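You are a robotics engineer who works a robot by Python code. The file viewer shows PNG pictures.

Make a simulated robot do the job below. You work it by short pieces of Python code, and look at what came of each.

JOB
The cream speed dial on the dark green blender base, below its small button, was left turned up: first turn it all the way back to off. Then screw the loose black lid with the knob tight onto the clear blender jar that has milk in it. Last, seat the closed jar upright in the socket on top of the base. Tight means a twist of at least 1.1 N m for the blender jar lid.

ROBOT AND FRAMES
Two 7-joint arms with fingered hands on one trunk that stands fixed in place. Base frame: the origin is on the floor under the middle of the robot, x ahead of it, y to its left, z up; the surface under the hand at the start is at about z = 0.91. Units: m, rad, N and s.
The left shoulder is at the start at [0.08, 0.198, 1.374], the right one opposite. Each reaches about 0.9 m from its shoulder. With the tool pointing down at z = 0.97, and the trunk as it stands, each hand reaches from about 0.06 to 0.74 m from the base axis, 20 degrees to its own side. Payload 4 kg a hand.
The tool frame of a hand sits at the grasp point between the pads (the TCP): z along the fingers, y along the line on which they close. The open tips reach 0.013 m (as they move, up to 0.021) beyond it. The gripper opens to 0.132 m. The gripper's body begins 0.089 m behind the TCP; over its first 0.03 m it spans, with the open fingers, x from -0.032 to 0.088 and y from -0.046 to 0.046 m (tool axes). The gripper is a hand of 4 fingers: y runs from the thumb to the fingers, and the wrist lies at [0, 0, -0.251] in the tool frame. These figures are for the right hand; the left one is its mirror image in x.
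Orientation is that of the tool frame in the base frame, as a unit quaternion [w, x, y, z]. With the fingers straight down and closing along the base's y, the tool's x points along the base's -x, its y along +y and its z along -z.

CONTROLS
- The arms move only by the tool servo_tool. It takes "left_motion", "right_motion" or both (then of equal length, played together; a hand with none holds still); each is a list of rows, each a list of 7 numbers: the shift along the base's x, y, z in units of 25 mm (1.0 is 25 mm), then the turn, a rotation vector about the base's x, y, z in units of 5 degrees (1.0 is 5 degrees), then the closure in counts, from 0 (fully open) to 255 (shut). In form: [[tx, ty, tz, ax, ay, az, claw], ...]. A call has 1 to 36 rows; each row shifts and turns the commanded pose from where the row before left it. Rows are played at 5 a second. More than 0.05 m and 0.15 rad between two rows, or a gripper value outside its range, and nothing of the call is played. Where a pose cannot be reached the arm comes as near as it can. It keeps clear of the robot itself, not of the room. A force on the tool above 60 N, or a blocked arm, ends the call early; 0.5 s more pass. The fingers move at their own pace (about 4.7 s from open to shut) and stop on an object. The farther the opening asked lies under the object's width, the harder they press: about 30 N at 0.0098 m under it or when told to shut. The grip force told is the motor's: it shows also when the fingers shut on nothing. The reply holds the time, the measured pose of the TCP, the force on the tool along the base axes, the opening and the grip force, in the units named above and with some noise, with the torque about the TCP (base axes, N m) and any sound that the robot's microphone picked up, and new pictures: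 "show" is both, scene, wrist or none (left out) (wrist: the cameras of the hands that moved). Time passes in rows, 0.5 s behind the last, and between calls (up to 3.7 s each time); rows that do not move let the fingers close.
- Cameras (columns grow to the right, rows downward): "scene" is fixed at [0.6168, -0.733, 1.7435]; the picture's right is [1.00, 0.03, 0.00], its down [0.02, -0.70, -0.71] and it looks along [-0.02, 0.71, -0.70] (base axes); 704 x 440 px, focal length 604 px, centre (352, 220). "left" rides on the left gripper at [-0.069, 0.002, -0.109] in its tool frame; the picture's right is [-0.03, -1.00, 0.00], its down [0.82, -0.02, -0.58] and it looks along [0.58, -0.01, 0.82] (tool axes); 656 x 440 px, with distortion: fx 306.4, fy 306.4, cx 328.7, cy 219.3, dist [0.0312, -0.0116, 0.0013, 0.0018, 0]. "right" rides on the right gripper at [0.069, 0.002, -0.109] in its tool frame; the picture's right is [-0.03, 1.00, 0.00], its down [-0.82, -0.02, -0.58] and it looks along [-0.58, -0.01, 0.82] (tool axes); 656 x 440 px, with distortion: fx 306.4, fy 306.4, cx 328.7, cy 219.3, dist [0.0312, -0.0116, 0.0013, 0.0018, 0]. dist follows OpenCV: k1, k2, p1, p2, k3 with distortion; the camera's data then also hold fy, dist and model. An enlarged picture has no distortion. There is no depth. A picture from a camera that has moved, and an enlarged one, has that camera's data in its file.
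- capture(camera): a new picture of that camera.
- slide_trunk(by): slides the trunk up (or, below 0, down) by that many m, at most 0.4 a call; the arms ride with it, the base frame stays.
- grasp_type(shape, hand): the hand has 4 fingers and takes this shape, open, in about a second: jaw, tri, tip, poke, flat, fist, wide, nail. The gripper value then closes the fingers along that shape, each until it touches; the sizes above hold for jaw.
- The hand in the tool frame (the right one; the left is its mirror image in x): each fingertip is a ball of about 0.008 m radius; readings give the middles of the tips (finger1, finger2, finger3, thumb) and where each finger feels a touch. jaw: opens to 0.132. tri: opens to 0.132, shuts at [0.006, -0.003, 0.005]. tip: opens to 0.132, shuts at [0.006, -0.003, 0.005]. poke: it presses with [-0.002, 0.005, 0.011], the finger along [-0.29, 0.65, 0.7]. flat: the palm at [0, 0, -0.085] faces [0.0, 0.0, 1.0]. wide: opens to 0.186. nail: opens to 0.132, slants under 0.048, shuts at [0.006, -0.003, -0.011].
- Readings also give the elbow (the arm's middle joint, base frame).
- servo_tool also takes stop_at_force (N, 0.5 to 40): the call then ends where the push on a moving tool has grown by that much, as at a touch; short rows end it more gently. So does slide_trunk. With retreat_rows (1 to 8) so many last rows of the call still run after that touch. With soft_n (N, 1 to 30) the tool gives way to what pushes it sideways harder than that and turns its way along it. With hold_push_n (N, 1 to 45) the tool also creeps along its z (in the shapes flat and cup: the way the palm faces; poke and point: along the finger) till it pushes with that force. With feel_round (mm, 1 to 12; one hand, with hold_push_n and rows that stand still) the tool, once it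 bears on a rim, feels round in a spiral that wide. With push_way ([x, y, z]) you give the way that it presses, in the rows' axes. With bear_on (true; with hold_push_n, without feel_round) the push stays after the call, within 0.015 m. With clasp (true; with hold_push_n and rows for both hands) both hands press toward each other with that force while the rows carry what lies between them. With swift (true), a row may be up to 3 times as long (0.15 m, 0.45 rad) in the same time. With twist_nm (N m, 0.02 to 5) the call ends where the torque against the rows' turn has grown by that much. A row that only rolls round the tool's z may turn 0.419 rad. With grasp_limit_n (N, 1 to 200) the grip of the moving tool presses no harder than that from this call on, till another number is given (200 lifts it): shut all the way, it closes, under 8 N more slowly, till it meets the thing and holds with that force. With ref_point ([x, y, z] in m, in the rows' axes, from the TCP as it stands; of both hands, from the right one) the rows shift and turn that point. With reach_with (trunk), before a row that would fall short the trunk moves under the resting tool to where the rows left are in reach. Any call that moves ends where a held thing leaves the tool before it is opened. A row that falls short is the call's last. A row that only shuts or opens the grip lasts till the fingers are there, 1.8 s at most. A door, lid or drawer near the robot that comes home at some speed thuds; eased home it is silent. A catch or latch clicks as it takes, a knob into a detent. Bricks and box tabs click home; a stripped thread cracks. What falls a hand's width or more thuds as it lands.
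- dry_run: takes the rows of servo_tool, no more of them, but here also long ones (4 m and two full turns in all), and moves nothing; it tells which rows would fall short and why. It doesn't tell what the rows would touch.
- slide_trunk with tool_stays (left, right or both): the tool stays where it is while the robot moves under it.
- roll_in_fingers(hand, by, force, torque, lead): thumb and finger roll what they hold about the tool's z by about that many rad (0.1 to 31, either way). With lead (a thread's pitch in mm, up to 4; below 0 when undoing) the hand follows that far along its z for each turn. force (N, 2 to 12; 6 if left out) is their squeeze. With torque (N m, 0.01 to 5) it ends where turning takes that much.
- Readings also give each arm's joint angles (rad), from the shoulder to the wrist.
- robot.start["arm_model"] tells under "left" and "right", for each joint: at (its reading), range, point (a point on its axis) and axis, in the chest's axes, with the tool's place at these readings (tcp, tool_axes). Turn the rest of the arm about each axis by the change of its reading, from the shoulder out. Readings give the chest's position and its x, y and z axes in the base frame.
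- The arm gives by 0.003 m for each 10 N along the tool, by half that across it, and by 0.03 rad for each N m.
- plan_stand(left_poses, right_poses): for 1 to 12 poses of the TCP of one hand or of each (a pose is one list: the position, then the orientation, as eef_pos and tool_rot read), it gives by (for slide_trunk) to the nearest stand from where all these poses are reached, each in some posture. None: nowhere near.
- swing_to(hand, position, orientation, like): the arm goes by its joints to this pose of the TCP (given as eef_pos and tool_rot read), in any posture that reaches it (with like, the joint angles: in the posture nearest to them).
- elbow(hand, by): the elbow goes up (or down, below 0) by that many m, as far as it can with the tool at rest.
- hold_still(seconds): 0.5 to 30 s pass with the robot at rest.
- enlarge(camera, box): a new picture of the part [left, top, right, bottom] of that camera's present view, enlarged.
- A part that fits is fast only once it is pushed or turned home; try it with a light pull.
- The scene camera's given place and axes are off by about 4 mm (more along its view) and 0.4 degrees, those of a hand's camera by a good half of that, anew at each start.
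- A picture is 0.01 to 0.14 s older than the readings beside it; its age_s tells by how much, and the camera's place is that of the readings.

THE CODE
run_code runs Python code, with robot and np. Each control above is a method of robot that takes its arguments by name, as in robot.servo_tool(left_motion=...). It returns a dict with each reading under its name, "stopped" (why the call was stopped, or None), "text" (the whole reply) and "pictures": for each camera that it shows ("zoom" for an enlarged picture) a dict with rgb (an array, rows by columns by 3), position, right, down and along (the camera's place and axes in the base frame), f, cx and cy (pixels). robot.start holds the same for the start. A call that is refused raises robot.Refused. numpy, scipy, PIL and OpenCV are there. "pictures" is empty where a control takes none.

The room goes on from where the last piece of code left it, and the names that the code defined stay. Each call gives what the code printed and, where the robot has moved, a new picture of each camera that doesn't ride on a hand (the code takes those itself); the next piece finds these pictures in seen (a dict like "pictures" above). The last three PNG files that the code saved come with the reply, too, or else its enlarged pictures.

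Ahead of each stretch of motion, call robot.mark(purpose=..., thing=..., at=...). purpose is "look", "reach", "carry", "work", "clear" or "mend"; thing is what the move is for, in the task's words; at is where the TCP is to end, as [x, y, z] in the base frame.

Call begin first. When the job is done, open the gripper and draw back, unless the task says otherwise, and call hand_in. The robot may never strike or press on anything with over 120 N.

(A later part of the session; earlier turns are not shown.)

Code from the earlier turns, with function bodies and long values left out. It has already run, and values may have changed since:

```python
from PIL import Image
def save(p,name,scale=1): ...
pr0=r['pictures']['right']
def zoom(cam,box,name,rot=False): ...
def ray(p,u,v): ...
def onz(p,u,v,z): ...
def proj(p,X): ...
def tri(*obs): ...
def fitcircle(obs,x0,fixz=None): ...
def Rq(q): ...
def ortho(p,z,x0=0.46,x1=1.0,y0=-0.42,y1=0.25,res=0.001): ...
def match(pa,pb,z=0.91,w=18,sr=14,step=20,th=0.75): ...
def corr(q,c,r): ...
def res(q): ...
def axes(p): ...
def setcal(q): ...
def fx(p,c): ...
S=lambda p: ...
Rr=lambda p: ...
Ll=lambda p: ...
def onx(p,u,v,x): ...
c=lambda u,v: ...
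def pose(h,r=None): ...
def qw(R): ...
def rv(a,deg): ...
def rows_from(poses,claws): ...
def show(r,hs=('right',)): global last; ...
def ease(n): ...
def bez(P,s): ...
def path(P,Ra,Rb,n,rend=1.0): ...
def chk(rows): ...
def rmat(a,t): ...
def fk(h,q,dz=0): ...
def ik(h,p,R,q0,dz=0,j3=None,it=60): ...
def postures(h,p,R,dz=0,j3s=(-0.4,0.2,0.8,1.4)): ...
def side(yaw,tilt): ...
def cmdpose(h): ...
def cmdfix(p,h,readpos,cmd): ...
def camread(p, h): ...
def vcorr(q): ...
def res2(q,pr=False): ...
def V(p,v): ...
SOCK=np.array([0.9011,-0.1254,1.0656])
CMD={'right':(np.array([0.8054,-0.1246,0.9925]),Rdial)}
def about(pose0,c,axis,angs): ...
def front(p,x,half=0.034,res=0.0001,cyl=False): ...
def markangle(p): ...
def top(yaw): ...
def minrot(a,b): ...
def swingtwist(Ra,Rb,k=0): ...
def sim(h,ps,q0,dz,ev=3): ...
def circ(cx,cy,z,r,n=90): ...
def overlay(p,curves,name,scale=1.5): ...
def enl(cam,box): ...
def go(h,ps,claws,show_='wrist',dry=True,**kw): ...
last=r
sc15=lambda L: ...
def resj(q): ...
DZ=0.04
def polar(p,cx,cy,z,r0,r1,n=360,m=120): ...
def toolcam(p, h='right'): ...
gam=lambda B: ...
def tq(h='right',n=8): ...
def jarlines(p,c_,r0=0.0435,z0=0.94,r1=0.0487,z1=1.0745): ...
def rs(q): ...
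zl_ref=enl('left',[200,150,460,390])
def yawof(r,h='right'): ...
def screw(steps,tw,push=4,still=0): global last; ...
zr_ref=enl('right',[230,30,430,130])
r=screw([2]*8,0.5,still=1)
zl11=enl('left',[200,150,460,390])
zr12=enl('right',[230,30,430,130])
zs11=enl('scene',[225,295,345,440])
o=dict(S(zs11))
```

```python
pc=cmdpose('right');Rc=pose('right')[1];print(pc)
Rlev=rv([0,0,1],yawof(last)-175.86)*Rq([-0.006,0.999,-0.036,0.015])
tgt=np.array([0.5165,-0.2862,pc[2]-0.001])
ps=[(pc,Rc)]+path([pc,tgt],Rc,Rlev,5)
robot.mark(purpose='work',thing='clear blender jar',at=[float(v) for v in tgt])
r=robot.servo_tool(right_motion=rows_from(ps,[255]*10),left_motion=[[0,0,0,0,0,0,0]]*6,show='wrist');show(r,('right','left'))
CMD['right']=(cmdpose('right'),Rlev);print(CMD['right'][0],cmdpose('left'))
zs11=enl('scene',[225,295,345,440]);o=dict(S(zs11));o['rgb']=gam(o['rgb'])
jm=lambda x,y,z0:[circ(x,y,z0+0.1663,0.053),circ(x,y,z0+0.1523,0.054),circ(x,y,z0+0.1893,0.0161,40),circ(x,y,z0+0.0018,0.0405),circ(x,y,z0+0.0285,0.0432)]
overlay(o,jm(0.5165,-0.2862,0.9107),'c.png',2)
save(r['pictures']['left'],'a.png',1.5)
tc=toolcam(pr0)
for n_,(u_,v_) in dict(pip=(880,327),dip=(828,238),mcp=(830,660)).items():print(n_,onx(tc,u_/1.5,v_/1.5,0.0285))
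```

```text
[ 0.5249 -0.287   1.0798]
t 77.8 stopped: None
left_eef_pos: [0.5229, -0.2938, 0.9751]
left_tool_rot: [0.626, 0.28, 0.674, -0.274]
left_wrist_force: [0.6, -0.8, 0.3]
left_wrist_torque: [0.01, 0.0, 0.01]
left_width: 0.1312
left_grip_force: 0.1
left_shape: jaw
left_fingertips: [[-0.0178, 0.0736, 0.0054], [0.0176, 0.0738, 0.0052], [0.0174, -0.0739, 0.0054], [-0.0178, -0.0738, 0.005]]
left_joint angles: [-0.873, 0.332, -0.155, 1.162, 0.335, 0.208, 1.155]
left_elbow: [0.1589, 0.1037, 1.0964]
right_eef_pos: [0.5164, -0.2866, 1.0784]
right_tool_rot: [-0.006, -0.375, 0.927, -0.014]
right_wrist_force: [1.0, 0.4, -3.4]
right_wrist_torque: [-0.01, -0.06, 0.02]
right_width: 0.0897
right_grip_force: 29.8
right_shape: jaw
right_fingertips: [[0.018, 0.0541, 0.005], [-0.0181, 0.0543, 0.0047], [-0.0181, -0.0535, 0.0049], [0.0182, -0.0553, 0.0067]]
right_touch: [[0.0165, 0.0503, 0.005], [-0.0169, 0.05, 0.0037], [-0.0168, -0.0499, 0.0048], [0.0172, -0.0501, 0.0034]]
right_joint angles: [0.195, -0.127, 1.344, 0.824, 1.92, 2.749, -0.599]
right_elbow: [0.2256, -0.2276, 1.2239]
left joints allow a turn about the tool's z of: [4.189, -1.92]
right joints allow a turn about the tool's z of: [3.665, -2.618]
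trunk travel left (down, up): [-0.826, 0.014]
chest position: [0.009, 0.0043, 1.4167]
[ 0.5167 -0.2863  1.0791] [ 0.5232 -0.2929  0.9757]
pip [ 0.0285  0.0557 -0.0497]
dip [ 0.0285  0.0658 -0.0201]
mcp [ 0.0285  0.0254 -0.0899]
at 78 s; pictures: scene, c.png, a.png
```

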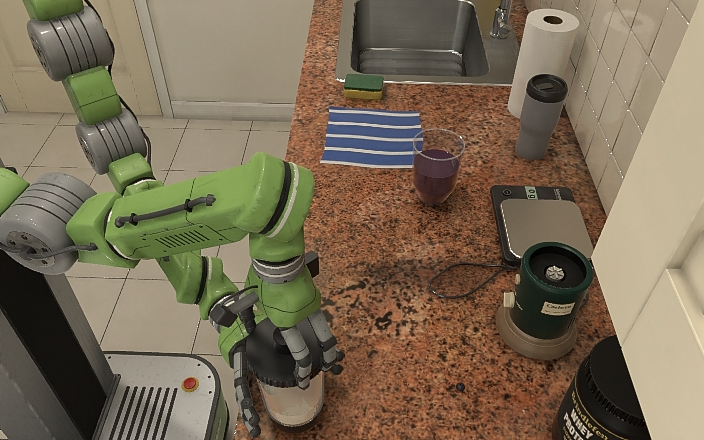

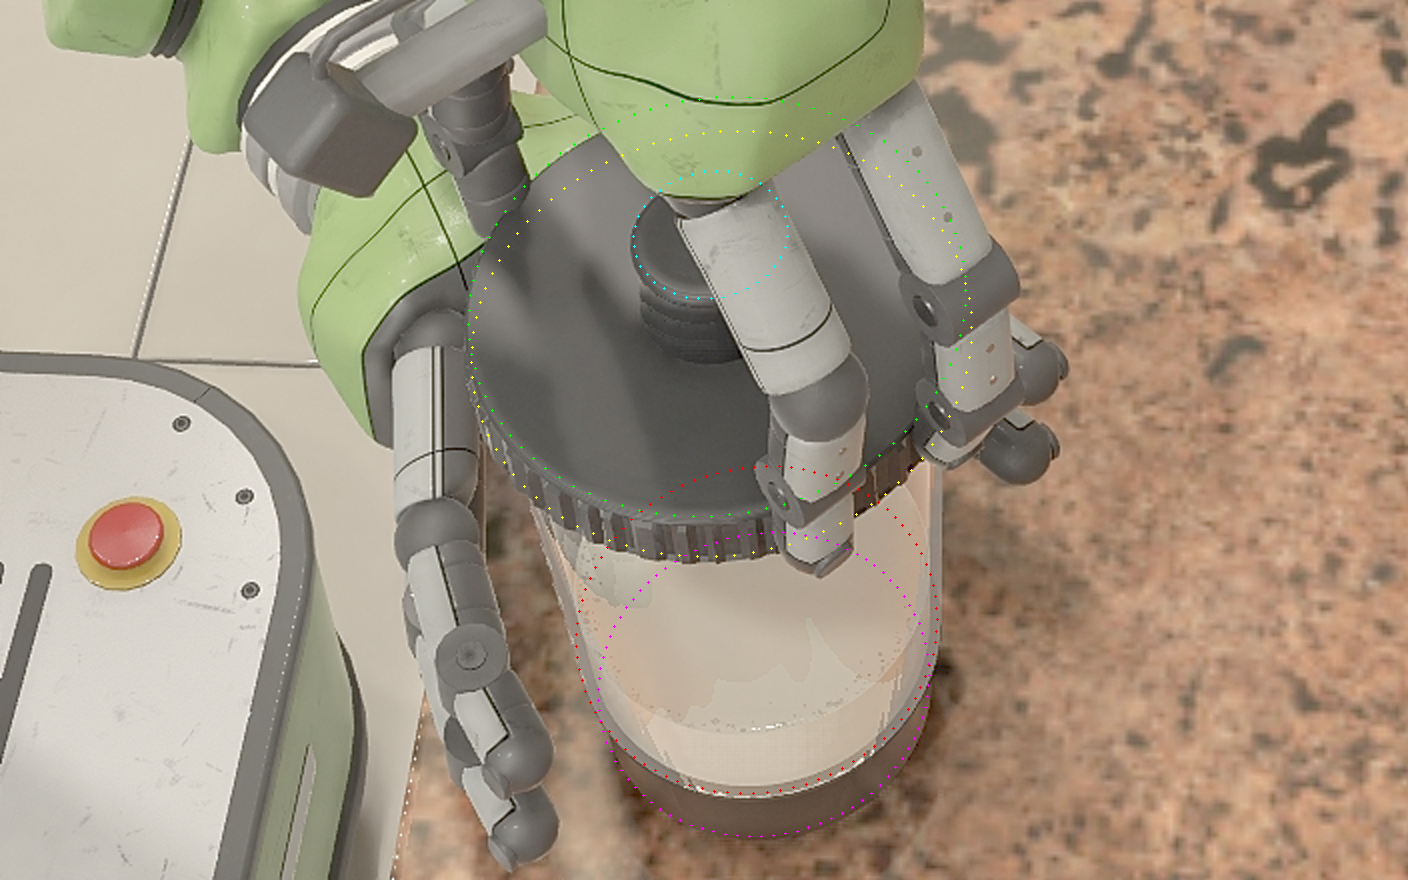

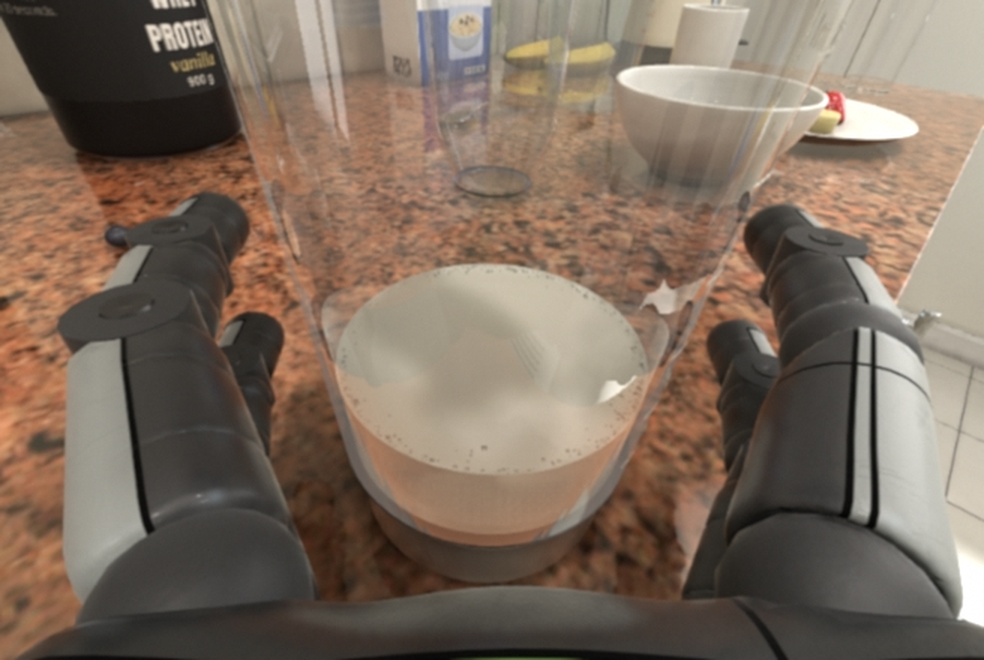

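```python
JAR=np.array([0.5160,-0.2863,0.9107])
def handpts():
    P=[]
    for sx in(1,-1):
        for sy in(1,-1):
            ch=np.array([[0.018*sx,0.028*sy,-0.09],[0.018*sx,0.057*sy,-0.049],[0.018*sx,0.067*sy,-0.019],[0.018*sx,0.074*sy,0.005]])
            for a,b in zip(ch[:-1],ch[1:]):
                for s_ in np.linspace(0,1,5):P.append(list(a+(b-a)*s_)+[0.0105])
    for x in np.linspace(-0.035,0.035,5):
        for y in np.linspace(-0.04,0.04,5):P.append([x,y,-0.085,0])
    P+=[[-0.055,0,-0.088,0],[-0.055,0,-0.11,0],[0.074,0,-0.115,0.018]]
    return np.array(P)
HP=handpts()
def jarclear(p,R,J=None,mirror=False):
    J=JAR if J is None else J
    X=R.apply(HP[:,:3]*([-1,1,1] if mirror else 1))+p-J;rr=np.hypot(X[:,0],X[:,1]);d=np.full(len(X),9.)
    for r_,a,b in[(0.045,0,0.08),(0.0486,0.08,0.16),(0.0545,0.152,0.167),(0.0165,0.16,0.19)]:
        dr=rr-r_;dz=np.maximum(a-X[:,2],X[:,2]-b)
        d=np.minimum(d,np.where((dr<0)&(dz<0),np.maximum(dr,dz),np.hypot(np.maximum(dr,0),np.maximum(dz,0))))
    return round(float((d-HP[:,3]).min()),3)
pR,RR_=CMD['right'];pL,RL_=cmdpose('left'),pose('left')[1]
YG,TG=-20,18
Rg=side(YG,TG);ug=np.array([np.cos(np.radians(YG)),np.sin(np.radians(YG)),0])
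grasp=np.array([JAR[0],JAR[1],0.977])-0.001*ug
preG=grasp-0.03*ug+[0,0,0.10]
a=pR-[0,0,0.0012]
f,tw=swingtwist(RR_,Rg)
n=24
psR=[(pR,RR_)]+[(a,RR_)]*7+[(bez([a,a+[0,0,0.04],preG+[0.0,0,0.04],preG],u_),f(s)) for u_,s in zip(0.5*ease(n)+0.5*np.sin(np.linspace(0,1,n+1)*np.pi/2),ease(n))][1:]
endL=np.array([0.48,0.12,1.13]);uL=RL_.apply([0,0,1])
fL,_=swingtwist(RL_,side(0,20));m=20
psL=[(bez([pL,pL-0.12*uL,endL+[-0.02,-0.16,-0.08],endL],s),fL(s**1.5)) for s in ease(m)];psL+=[psL[-1]]*(len(psR)-len(psL))
print([jarclear(*x) for x in psR]);print([jarclear(*x,mirror=True) for x in psL[:14]])
rl,rr=rows_from(psL,[0]*40),rows_from(psR,[255]+[0]*40);print(chk(rl),chk(rr))
oL=sim('left',psL[:21],last['left_joint angles'],DZ,2);oR=sim('right',psR,last['right_joint angles'],DZ,3)
print(robot.dry_run(left_motion=rl,right_motion=rr)['text'])
print(robot.dry_run(left_motion=rl+[[0]*7],right_motion=rr+rows_from([(preG,Rg),(grasp+[0,0,0.1],Rg)],[0]))['text'])
Rs=side(-8,TG)
sim('right',path([grasp,grasp+[0,0,0.17],[0.75,-0.16,1.17],[0.901,-0.1254,1.15]],Rg,Rs,12)+[(np.array([0.901,-0.1254,1.105]),Rs)],oR[-1][0],DZ-0.1,1);
```

```text
[0.009, 0.008, 0.008, 0.008, 0.008, 0.008, 0.008, 0.008, 0.009, 0.011, 0.011, 0.012, 0.013, 0.014, 0.014, 0.015, 0.015, 0.015, 0.016, 0.016, 0.015, 0.015, 0.015, 0.015, 0.015, 0.016, 0.016, 0.016, 0.016, 0.016, 0.016, 0.016]
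[0.006, 0.008, 0.01, 0.012, 0.012, 0.014, 0.019, 0.027, 0.039, 0.055, 0.07, 0.091, 0.115, 0.14]
(31, np.float64(0.03429902753456795), np.float64(0.06995128426637277)) (31, np.float64(0.0045526324968126275), np.float64(0.10143832363045918))
0 [-0.88  0.32 -0.14  1.19  0.4   0.19  1.11] 0.0 tcp [ 0.523 -0.293  0.976] wr [ 0.35  -0.112  0.992] el [0.164 0.112 1.092]
2 [-0.88  0.25 -0.11  1.25  0.57  0.17  0.95] 0.0001 tcp [ 0.513 -0.281  0.977] wr [ 0.338 -0.101  0.994] el [0.152 0.125 1.086]
4 [-0.89  0.07  0.05  1.3   1.03  0.16  0.5 ] 0.0001 tcp [ 0.497 -0.258  0.981] wr [ 0.318 -0.083  1.001] el [0.132 0.148 1.081]
6 [-0.9  -0.22  0.41  1.25  1.4   0.21  0.11] 0.0001 tcp [ 0.481 -0.222  0.99 ] wr [ 0.293 -0.056  1.015] el [0.108 0.177 1.089]
8 [-0.9  -0.51  0.73  1.24  1.62  0.3  -0.13] 0.0 tcp [ 0.469 -0.173  1.005] wr [ 0.269 -0.024  1.039] el [0.083 0.21  1.109]
10 [-0.87 -0.79  0.97  1.3   1.76  0.4  -0.31] 0.0 tcp [ 0.463 -0.114  1.026] wr [0.25  0.012 1.071] el [0.056 0.241 1.134]
12 [-0.81 -1.03  1.15  1.39  1.87  0.5  -0.46] 0.0 tcp [ 0.463 -0.051  1.051] wr [0.238 0.046 1.108] el [0.029 0.264 1.162]
14 [-0.71 -1.15  1.17  1.57  2.03  0.61 -0.68] 0.0 tcp [0.468 0.01  1.078] wr [0.235 0.075 1.146] el [0.004 0.276 1.175]
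16 [-0.61 -1.15  1.09  1.77  2.15  0.74 -0.91] 0.0 tcp [0.473 0.061 1.101] wr [0.236 0.097 1.178] el [-0.015  0.275  1.173]
18 [-0.53 -1.15  1.07  1.86  2.21  0.84 -1.04] 0.0 tcp [0.477 0.099 1.12 ] wr [0.24  0.112 1.202] el [-0.023  0.267  1.172]
20 [-0.48 -1.15  1.08  1.9   2.23  0.9  -1.11] 0.0 tcp [0.48 0.12 1.13] wr [0.244 0.12  1.216] el [-0.025  0.261  1.172]
0 [ 0.19 -0.13  1.39  0.77  1.89  2.77 -0.64] 0.0 tcp [ 0.517 -0.286  1.079] wr [ 0.52  -0.279  1.33 ] el [ 0.236 -0.223  1.227]
3 [ 0.19 -0.13  1.38  0.78  1.9   2.77 -0.63] 0.0 tcp [ 0.517 -0.286  1.078] wr [ 0.52  -0.279  1.329] el [ 0.236 -0.223  1.226]
6 [ 0.19 -0.13  1.38  0.78  1.9   2.77 -0.63] 0.0 tcp [ 0.517 -0.286  1.078] wr [ 0.52  -0.279  1.329] el [ 0.236 -0.223  1.226]
9 [ 0.19 -0.17  1.4   0.84  1.89  2.77 -0.59] 0.0 tcp [ 0.516 -0.286  1.087] wr [ 0.509 -0.275  1.338] el [ 0.229 -0.221  1.223]
12 [ 0.18 -0.26  1.35  1.09  1.91  2.72 -0.44] 0.0 tcp [ 0.513 -0.285  1.099] wr [ 0.477 -0.264  1.347] el [ 0.21  -0.216  1.203]
15 [ 0.16 -0.33  1.17  1.46  1.99  2.59 -0.17] 0.0 tcp [ 0.507 -0.283  1.106] wr [ 0.43  -0.248  1.343] el [ 0.182 -0.209  1.166]
18 [ 0.12 -0.37  0.89  1.86  2.14  2.32  0.23] 0.0 tcp [ 0.5   -0.28   1.107] wr [ 0.377 -0.23   1.321] el [ 0.142 -0.2    1.126]
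21 [ 0.08 -0.43  0.6   2.16  2.33  1.91  0.71] 0.0 tcp [ 0.493 -0.278  1.102] wr [ 0.329 -0.214  1.281] el [ 0.083 -0.193  1.099]
24 [ 0.04 -0.51  0.37  2.3   2.45  1.45  1.18] 0.0 tcp [ 0.489 -0.276  1.093] wr [ 0.294 -0.203  1.233] el [ 0.021 -0.191  1.093]
27 [ 0.01 -0.55  0.21  2.33  2.46  1.06  1.57] 0.0 tcp [ 0.487 -0.276  1.084] wr [ 0.273 -0.197  1.189] el [-0.02  -0.192  1.098]
30 [ 0.   -0.56  0.13  2.31  2.41  0.84  1.85] 0.0 tcp [ 0.487 -0.276  1.078] wr [ 0.264 -0.194  1.16 ] el [-0.038 -0.194  1.101]
31 [-0.   -0.56  0.12  2.31  2.4   0.81  1.9 ] 0.0 tcp [ 0.487 -0.276  1.077] wr [ 0.262 -0.194  1.155] el [-0.04  -0.194  1.102]
every row is in reach
left fingertips at the last pose, as now bent (base frame): [[0.49, 0.194, 1.146], [0.478, 0.194, 1.112], [0.48, 0.046, 1.11], [0.492, 0.046, 1.144]]
right fingertips at the last pose, as now bent (base frame): [[0.506, -0.225, 1.059], [0.516, -0.229, 1.093], [0.477, -0.33, 1.092], [0.468, -0.327, 1.058]]
every row is in reach
left fingertips at the last pose, as now bent (base frame): [[0.49, 0.194, 1.146], [0.478, 0.194, 1.112], [0.48, 0.046, 1.11], [0.492, 0.046, 1.144]]
right fingertips at the last pose, as now bent (base frame): [[0.534, -0.235, 1.059], [0.544, -0.239, 1.093], [0.505, -0.34, 1.092], [0.496, -0.337, 1.058]]
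0 [ 0.05 -0.48  0.14  2.23  2.48  0.82  1.8 ] 0.0 tcp [ 0.515 -0.286  0.977] wr [ 0.29  -0.204  1.055] el [-0.01  -0.189  0.992]
1 [ 0.06 -0.48  0.17  2.26  2.51  0.87  1.74] 0.0 tcp [ 0.516 -0.286  0.994] wr [ 0.291 -0.205  1.071] el [-0.005 -0.189  0.991]
2 [ 0.06 -0.47  0.22  2.3   2.53  0.98  1.64] 0.0 tcp [ 0.521 -0.283  1.02 ] wr [ 0.295 -0.206  1.098] el [ 0.008 -0.189  0.989]
3 [ 0.04 -0.42  0.29  2.3   2.52  1.12  1.54] 0.0 tcp [ 0.534 -0.276  1.052] wr [ 0.307 -0.202  1.13 ] el [ 0.036 -0.192  0.986]
4 [-0.   -0.32  0.36  2.26  2.47  1.27  1.46] 0.0 tcp [ 0.56  -0.263  1.085] wr [ 0.332 -0.194  1.163] el [ 0.081 -0.194  0.985]
5 [-0.05 -0.18  0.42  2.15  2.42  1.39  1.41] 0.0 tcp [ 0.6   -0.243  1.113] wr [ 0.37  -0.179  1.191] el [ 0.136 -0.192  0.992]
6 [-0.1  -0.    0.44  1.98  2.38  1.43  1.4 ] 0.0001 tcp [ 0.651 -0.219  1.135] wr [ 0.419 -0.161  1.212] el [ 0.193 -0.184  1.006]
7 [-0.14  0.18  0.42  1.79  2.38  1.39  1.44] 0.0001 tcp [ 0.709 -0.193  1.148] wr [ 0.476 -0.141  1.226] el [ 0.243 -0.173  1.028]
8 [-0.16  0.37  0.36  1.58  2.4   1.3   1.5 ] 0.0 tcp [ 0.766 -0.169  1.155] wr [ 0.532 -0.123  1.232] el [ 0.286 -0.162  1.053]
9 [-0.17  0.54  0.29  1.39  2.42  1.19  1.57] 0.0 tcp [ 0.817 -0.15   1.156] wr [ 0.582 -0.109  1.234] el [ 0.32  -0.154  1.079]
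10 [-0.18  0.69  0.21  1.21  2.45  1.07  1.64] 0.0 tcp [ 0.857 -0.137  1.154] wr [ 0.621 -0.099  1.232] el [ 0.346 -0.148  1.105]
11 [-0.18  0.8   0.15  1.07  2.46  0.97  1.71] 0.0 tcp [ 0.886 -0.129  1.152] wr [ 0.649 -0.094  1.23 ] el [ 0.364 -0.145  1.127]
12 [-0.18  0.88  0.11  0.99  2.47  0.91  1.75] 0.0 tcp [ 0.901 -0.125  1.15 ] wr [ 0.664 -0.092  1.228] el [ 0.374 -0.144  1.141]
13 [-0.18  0.86  0.06  0.96  2.45  0.8   1.85] 0.0001 tcp [ 0.901 -0.125  1.105] wr [ 0.664 -0.092  1.183] el [ 0.367 -0.145  1.126]
at 78 s; pictures: scene
```

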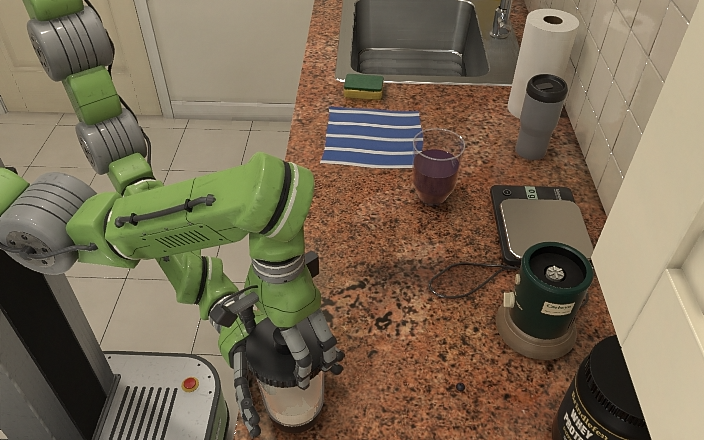

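```python
endL=np.array([0.48,0.09,1.11])
fL,_=swingtwist(RL_,side(-3,18));m=20
psL=[(bez([pL,pL-0.12*uL,endL+[-0.02,-0.15,-0.07],endL],s),fL(s**1.5)) for s in ease(m)];psL+=[psL[-1]]*(len(psR)-len(psL))
rl=rows_from(psL,[0]*40)
d=robot.dry_run(left_motion=rl,right_motion=rr);assert 'every row is in reach' in d['text'],d['text']
robot.mark(purpose='reach',thing='closed blender jar',at=[float(v) for v in grasp])
r=robot.servo_tool(left_motion=rl,right_motion=rr,show='wrist');show(r,('left','right'))
CMD['right']=psR[-1];CMD['left']=psL[-1];print(cmdpose('right'),preG,cmdpose('left'),qw(Rg))
pr12=r['pictures']['right'];overlay(Rr(pr12),jm(*JAR),'a.png')
zs12=enl('scene',[225,295,345,440]);o=dict(S(zs12));o['rgb']=gam(o['rgb']);overlay(o,jm(*JAR),'c.png',2)
```

```text
t 85.1 stopped: None
left_eef_pos: [0.4794, 0.0893, 1.1102]
left_tool_rot: [0.587, 0.019, 0.809, -0.007]
left_wrist_force: [-0.5, -0.5, -0.7]
left_wrist_torque: [0.0, 0.04, -0.01]
left_width: 0.1312
left_grip_force: 0.1
left_shape: jaw
left_fingertips: [[-0.0178, 0.0736, 0.0054], [0.0176, 0.0738, 0.0052], [0.0174, -0.0739, 0.0054], [-0.0178, -0.0738, 0.005]]
left_joint angles: [-0.585, -1.08, 1.045, 1.796, 2.082, 0.86, -0.942]
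left_elbow: [-0.0172, 0.2637, 1.163]
right_eef_pos: [0.4868, -0.2745, 1.0772]
right_tool_rot: [0.581, 0.147, 0.794, -0.105]
right_wrist_force: [0.1, -0.1, -0.6]
right_wrist_torque: [-0.01, 0.01, 0.03]
right_width: 0.1321
right_grip_force: 0.1
right_shape: jaw
right_fingertips: [[0.0179, 0.0747, 0.0057], [-0.018, 0.0737, 0.0054], [-0.018, -0.0736, 0.0053], [0.018, -0.0745, 0.0051]]
right_joint angles: [-0.01, -0.663, 0.319, 2.168, 2.351, 0.775, 1.979]
right_elbow: [-0.0464, -0.1949, 1.1125]
left joints allow a turn about the tool's z of: [2.094, -4.189]
right joints allow a turn about the tool's z of: [1.047, -5.236]
trunk travel left (down, up): [-0.826, 0.014]
chest position: [0.0071, 0.0056, 1.413]
[ 0.4869 -0.2758  1.0771] [ 0.4869 -0.2757  1.077 ] [0.48   0.0898 1.1095] [0.5788554735638642, 0.14048432677478684, 0.7967262083790821, -0.10206783792008485]
at 85 s; pictures: scene, a.png, c.png
```

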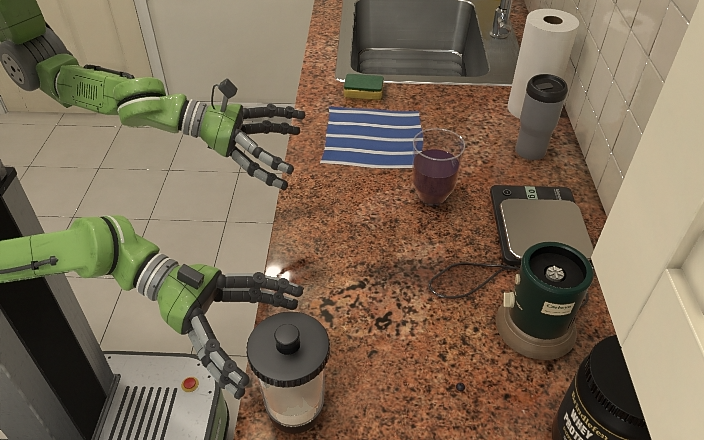

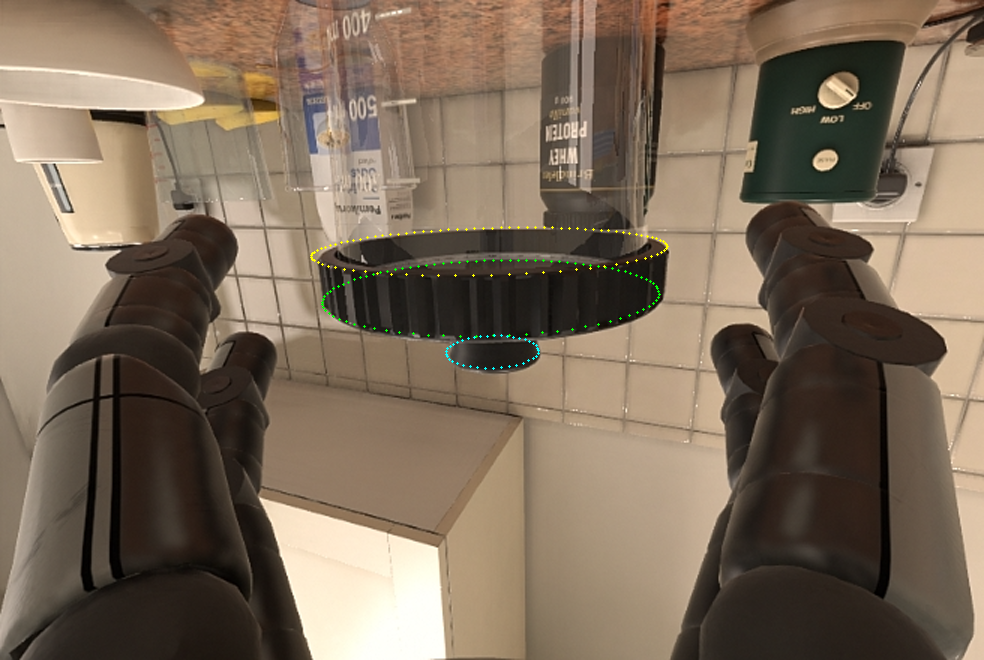

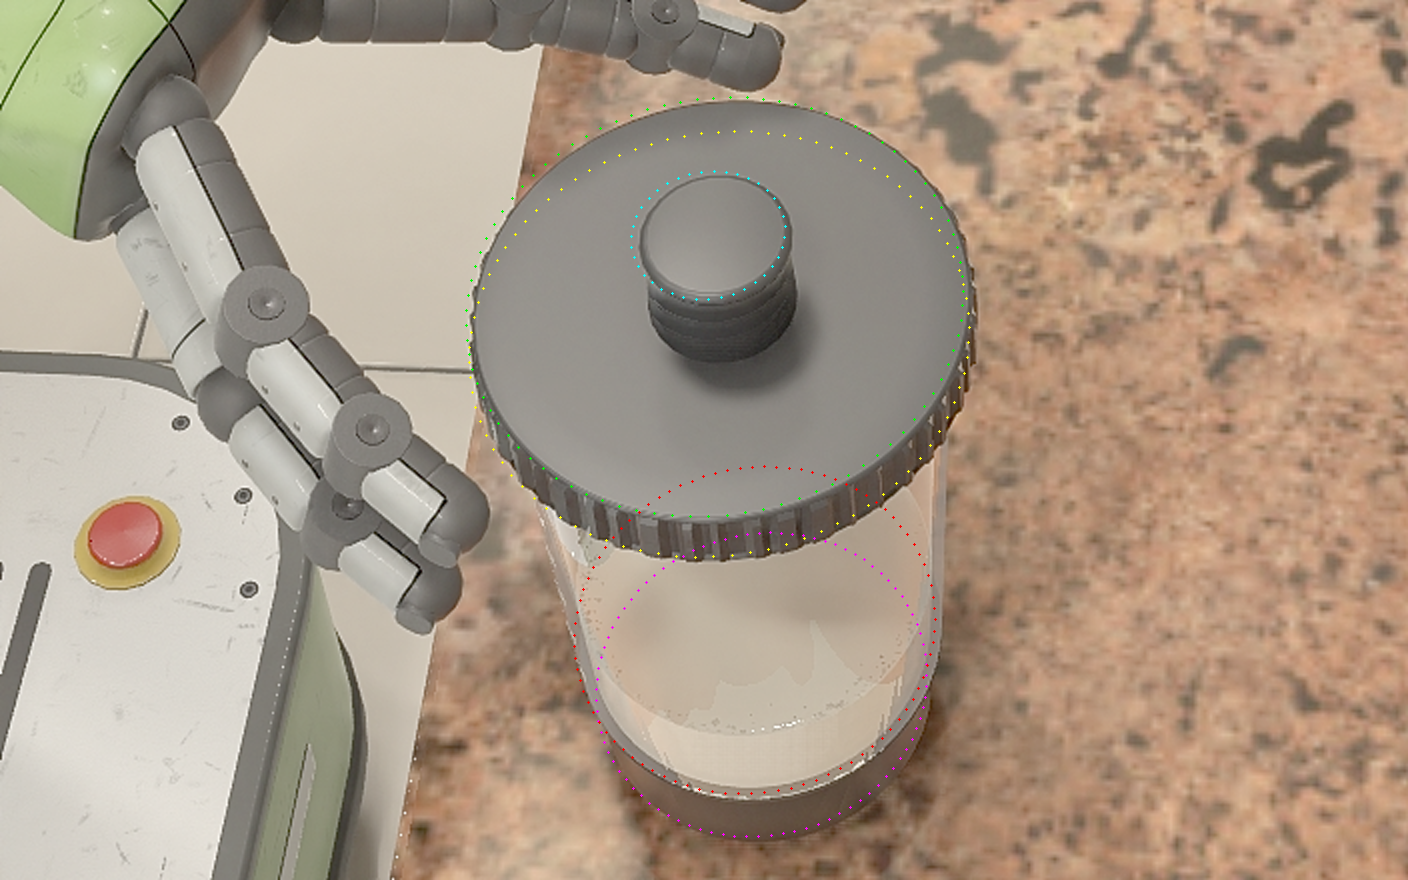

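```python
zb12=enl('right',[480,0,640,150])
sm=lambda:[circ(SOCK[0],SOCK[1],SOCK[2],0.0416),circ(SOCK[0],SOCK[1],SOCK[2]-0.007,0.0505)]
overlay(Rr(zb12),sm(),'b.png')
JAR=np.array([0.5169,-0.2868,0.9107])
grasp=np.array([JAR[0],JAR[1],0.978])-0.002*ug
r=robot.slide_trunk(by=-0.10);last=r;print(r['stopped'],r['right_eef_pos'])
assert not r['stopped']
pc=cmdpose('right');print(pc)
ps=path([pc,grasp],Rg,Rg,6);print([jarclear(*x) for x in ps])
r=go('right',ps,[0,10,22,34,45,45],show_='none')
assert not r['stopped']
r=robot.servo_tool(right_motion=[[0,0,0,0,0,0,255]]*2,show='wrist');show(r)
pr13=r['pictures']['right'];overlay(Rr(pr13),jm(*JAR),'a.png')
zs12=enl('scene',[225,295,345,440]);o=dict(S(zs12));o['rgb']=gam(o['rgb']);overlay(o,jm(*JAR),'c.png',2)
```

```text
None [0.4868, -0.2755, 0.978]
[ 0.4869 -0.2753  0.9774]
[0.017, 0.017, 0.015, 0.013, 0.011, 0.01, 0.009]
t 88.4 stopped: None
right_eef_pos: [0.5156, -0.2861, 0.9794]
right_tool_rot: [0.581, 0.147, 0.794, -0.105]
right_wrist_force: [-1.0, -0.4, -0.4]
right_wrist_torque: [0.02, 0.04, 0.03]
right_width: 0.1072
right_grip_force: 0.0
right_shape: jaw
right_fingertips: [[0.0183, 0.0571, 0.0069], [-0.0182, 0.0554, 0.0052], [-0.0182, -0.0554, 0.0066], [0.0181, -0.0609, 0.0054]]
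right_joint angles: [0.04, -0.578, 0.344, 2.094, 2.438, 0.78, 1.881]
right_elbow: [-0.018, -0.1903, 1.0036]
right joints allow a turn about the tool's z of: [1.047, -5.236]
trunk travel left (down, up): [-0.723, 0.117]
chest position: [0.0054, 0.0044, 1.3156]
cmd [ 0.5152 -0.2863  0.9778] target [ 0.515  -0.2861  0.978 ]
t 91.0 stopped: None
right_eef_pos: [0.5153, -0.2867, 0.9775]
right_tool_rot: [0.58, 0.147, 0.794, -0.105]
right_wrist_force: [0.6, -1.4, -0.1]
right_mean force: [0.53, -0.07, -0.07]
right_wrist_torque: [0.0, 0.07, -0.01]
right_width: 0.0782
right_grip_force: 30.1
right_shape: jaw
right_fingertips: [[0.0186, 0.0477, 0.0048], [-0.0182, 0.0492, 0.0047], [-0.0181, -0.0479, 0.0051], [0.0186, -0.0476, 0.0054]]
right_touch: [[0.0174, 0.0419, 0.0047], [-0.0175, 0.0444, 0.0044], [-0.019, -0.0435, 0.0049], [0.0178, -0.0426, 0.0039]]
right_joint angles: [0.04, -0.579, 0.344, 2.094, 2.438, 0.782, 1.88]
right_elbow: [-0.018, -0.1903, 1.0036]
right joints allow a turn about the tool's z of: [1.047, -5.236]
trunk travel left (down, up): [-0.723, 0.117]
chest position: [0.0052, 0.0036, 1.3141]
at 91 s; pictures: scene, b.png, a.png, c.png
```

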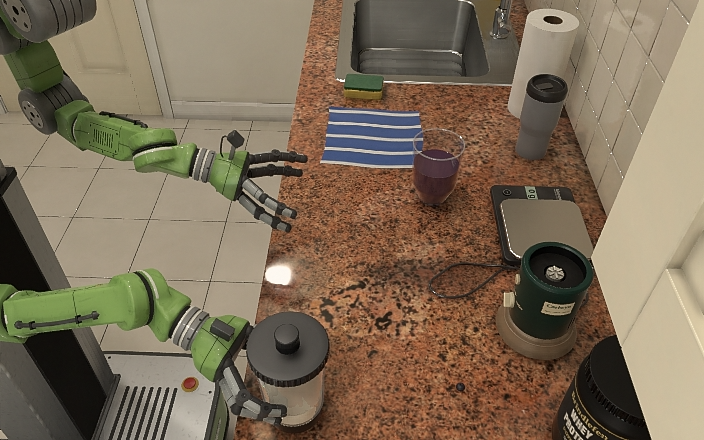

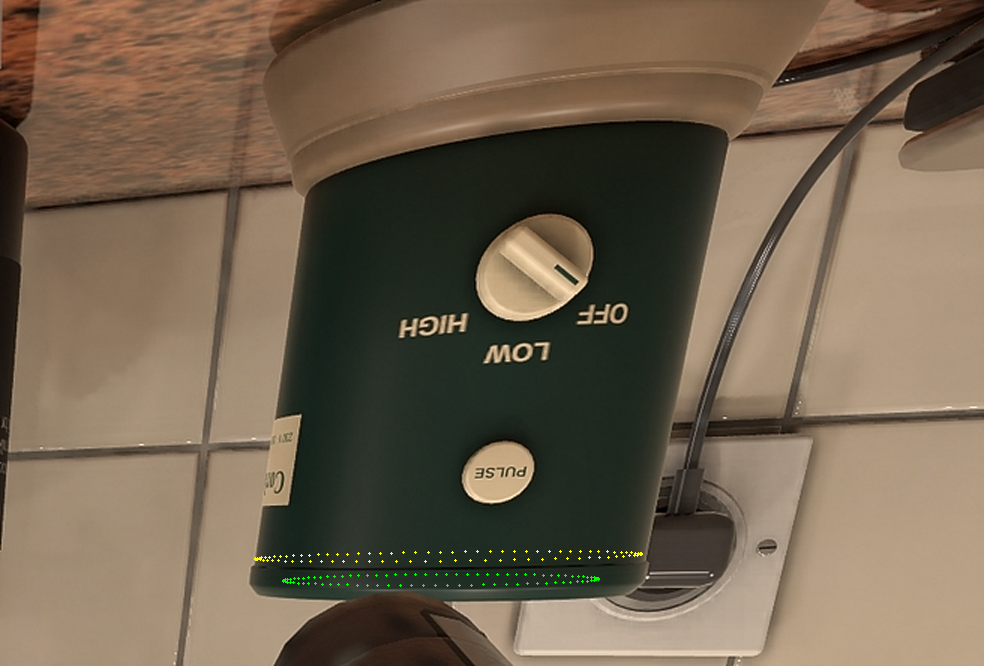

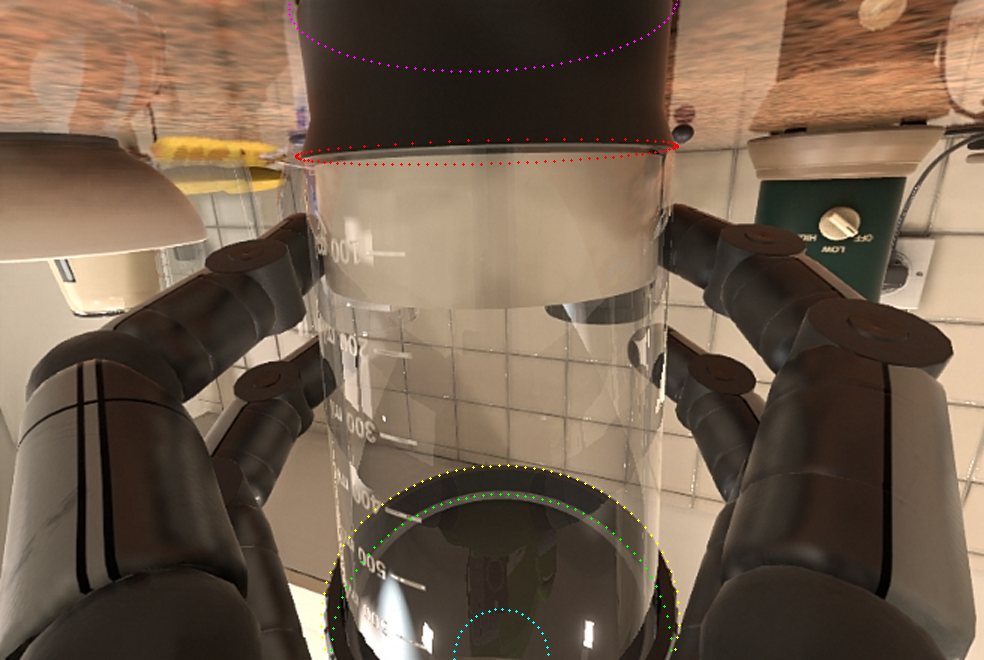

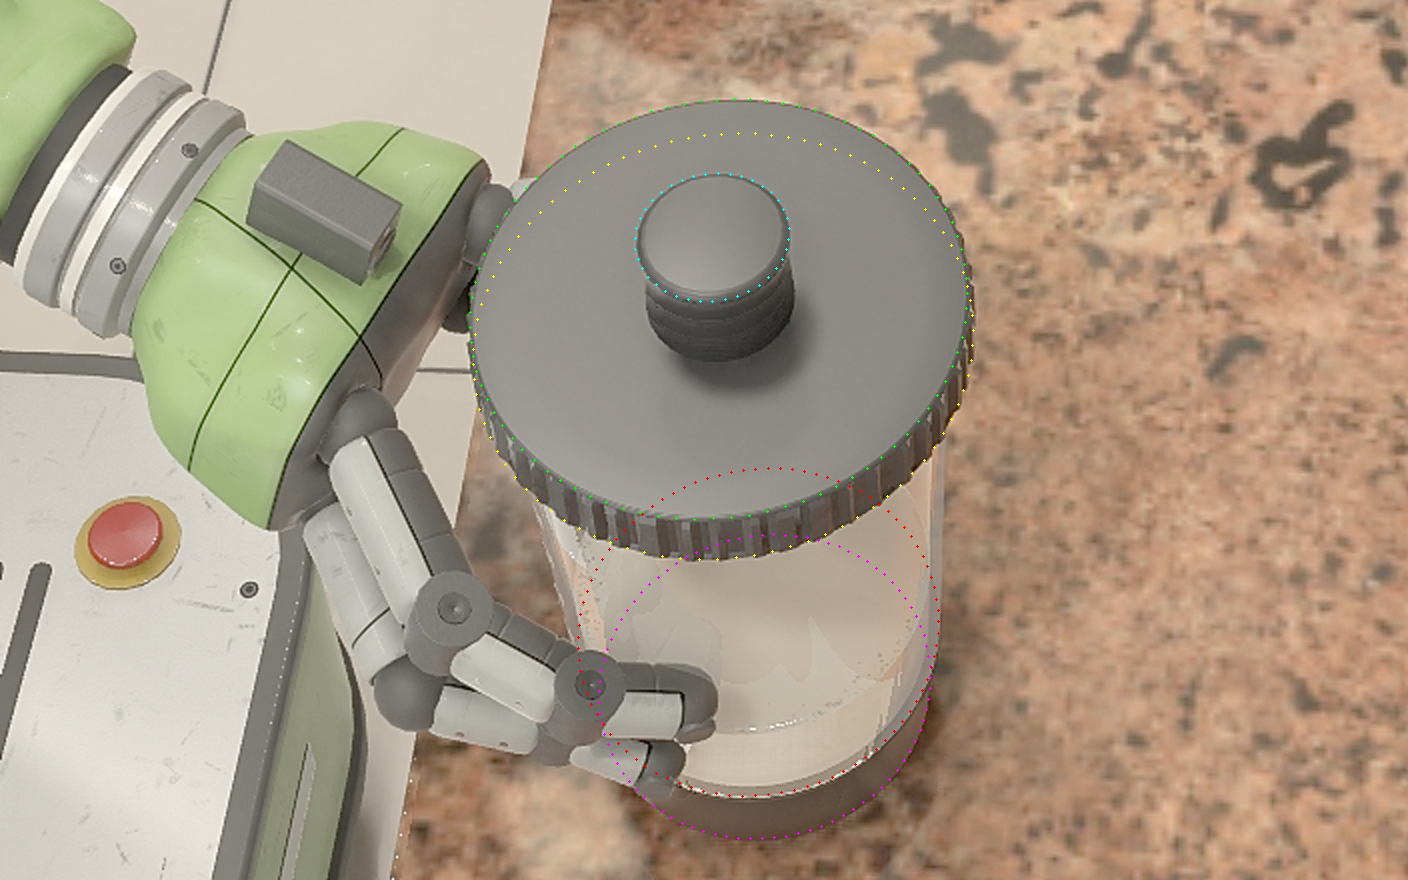

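```python
print(proj(Rr(zb12),[[0.8466,-0.1257,1.033],[0.855,-0.1257,1.0656],[0.855,-0.1257,1.069]])*1.5)
zg13=enl('right',[170,0,490,215]);zg13b=enl('right',[170,225,490,440])
pc,Rc=CMD['right']
off=Rc.inv().apply(JAR+[-0.0003,0,0]-pc)
Rs=side(-8,TG)
ov=np.array([SOCK[0],SOCK[1],1.079])-Rs.apply(off);print(ov)
ps=path([pc,pc+[0,0,0.15],[0.62,-0.20,1.175],ov+[-0.02,0,0.025],ov],Rc,Rs,26)
print([tuple(np.round(p[[0,2]],3)) for p,_ in ps[::2]],chk(rows_from(ps,[0]*40)))
robot.mark(purpose='carry',thing='closed blender jar',at=[float(ov[0]),float(ov[1]),1.112])
r=go('right',ps,255)
pr14=r['pictures']['right'];Jn=[SOCK[0],SOCK[1],1.079]
overlay(Rr(pr14),jm(*Jn)+sm()[:1],'a.png')
zs14=enl('scene',[480,130,650,310]);o=dict(S(zs14));o['rgb']=gam(o['rgb']);overlay(o,jm(*Jn)+sm()[:1],'c.png',2)
```

```text
[[497.0095 462.7364]
 [467.7222 585.3404]
 [465.5671 597.6656]]
[ 0.8994 -0.1251  1.1463]
[(np.float64(0.515), np.float64(0.978)), (np.float64(0.516), np.float64(0.996)), (np.float64(0.519), np.float64(1.023)), (np.float64(0.53), np.float64(1.056)), (np.float64(0.552), np.float64(1.089)), (np.float64(0.589), np.float64(1.118)), (np.float64(0.64), np.float64(1.14)), (np.float64(0.701), np.float64(1.154)), (np.float64(0.763), np.float64(1.161)), (np.float64(0.818), np.float64(1.161)), (np.float64(0.859), np.float64(1.158)), (np.float64(0.884), np.float64(1.154)), (np.float64(0.896), np.float64(1.149)), (np.float64(0.899), np.float64(1.146))] (26, np.float64(0.034361859016840725), np.float64(0.011480770174064505))
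t 96.4 stopped: None
right_eef_pos: [0.9013, -0.1249, 1.1444]
right_tool_rot: [0.589, 0.066, 0.804, -0.044]
right_wrist_force: [0.2, -0.1, -4.5]
right_wrist_torque: [-0.01, 0.03, 0.01]
right_width: 0.0782
right_grip_force: 30.0
right_shape: jaw
right_fingertips: [[0.0186, 0.0477, 0.0048], [-0.0182, 0.0492, 0.0047], [-0.0181, -0.0479, 0.0051], [0.0192, -0.0469, 0.0055]]
right_touch: [[0.0172, 0.043, 0.0055], [-0.0176, 0.0447, 0.0031], [-0.0194, -0.0433, 0.0049], [0.0184, -0.0418, 0.0043]]
right_joint angles: [-0.18, 0.819, 0.255, 0.857, 2.435, 0.86, 1.831]
right_elbow: [0.3617, -0.1446, 1.153]
right joints allow a turn about the tool's z of: [1.047, -5.061]
trunk travel left (down, up): [-0.723, 0.117]
chest position: [0.0086, 0.0048, 1.3148]
cmd [ 0.8993 -0.1253  1.1464] target [ 0.8994 -0.1251  1.1463]
at 96 s; pictures: scene, a.png, c.png
```

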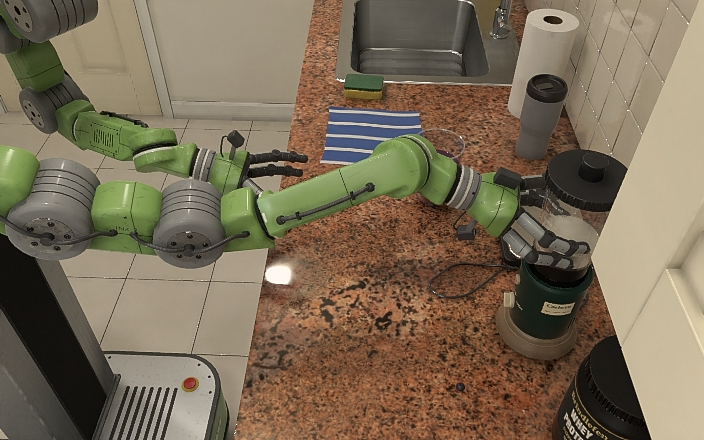

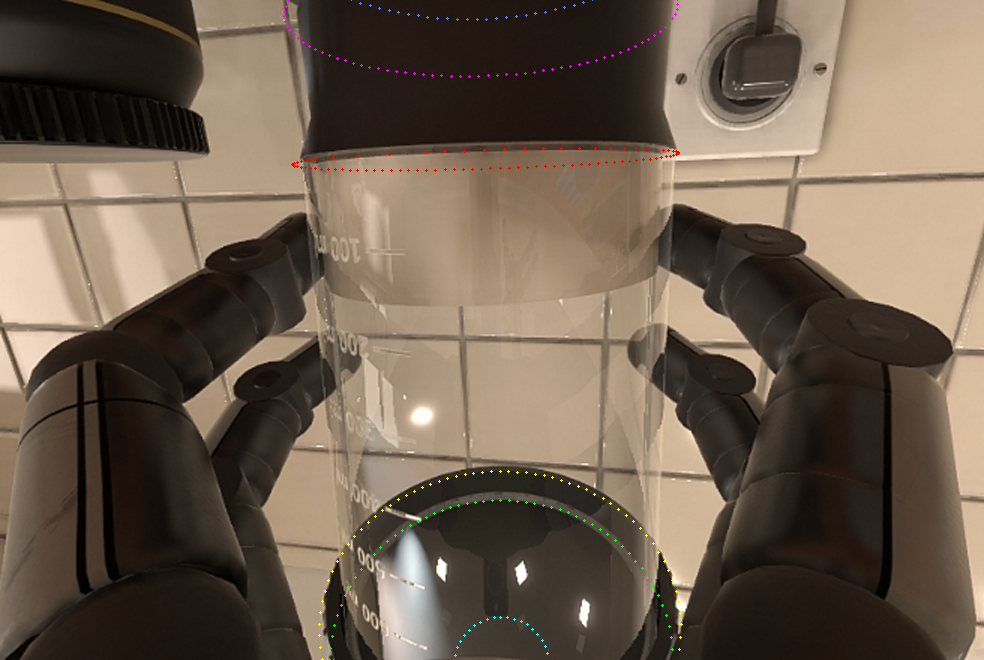

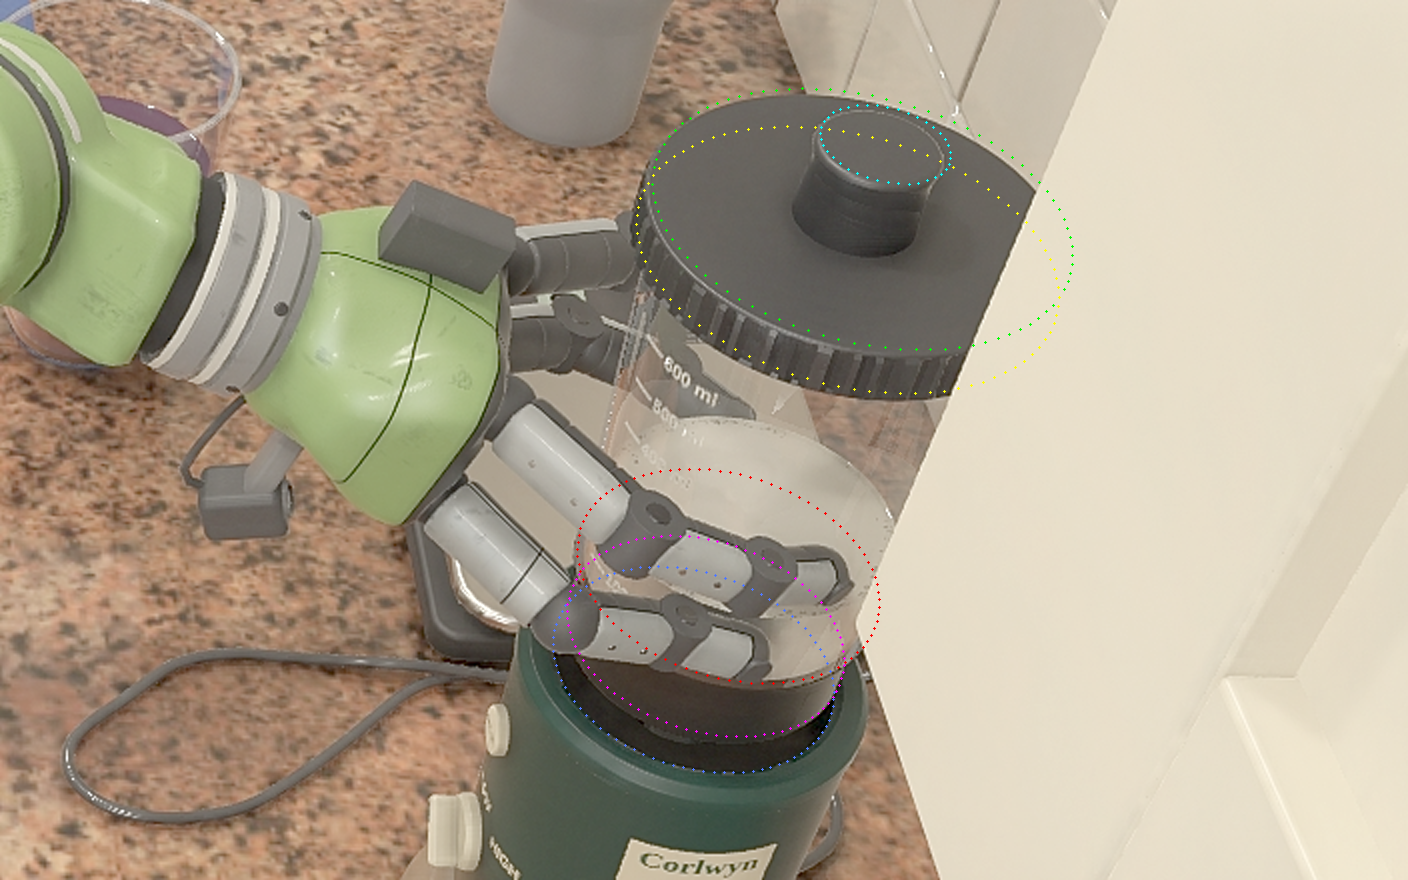

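```python
zs15=enl('scene',[512,232,604,296]);o=dict(S(zs15));o['rgb']=np.clip(255*(o['rgb']/255.)**0.45,0,255).astype(np.uint8)
overlay(o,[circ(SOCK[0],SOCK[1],1.0775,0.0392),sm()[0],circ(SOCK[0],SOCK[1],1.1055,0.0432)],'c.png',2)
zg14=enl('right',[170,0,490,215]);Image.fromarray(gam(np.hstack([zg13['rgb'],zg14['rgb']]))).save('a.png')
```

```text
at 96 s; pictures: c.png, a.png
```

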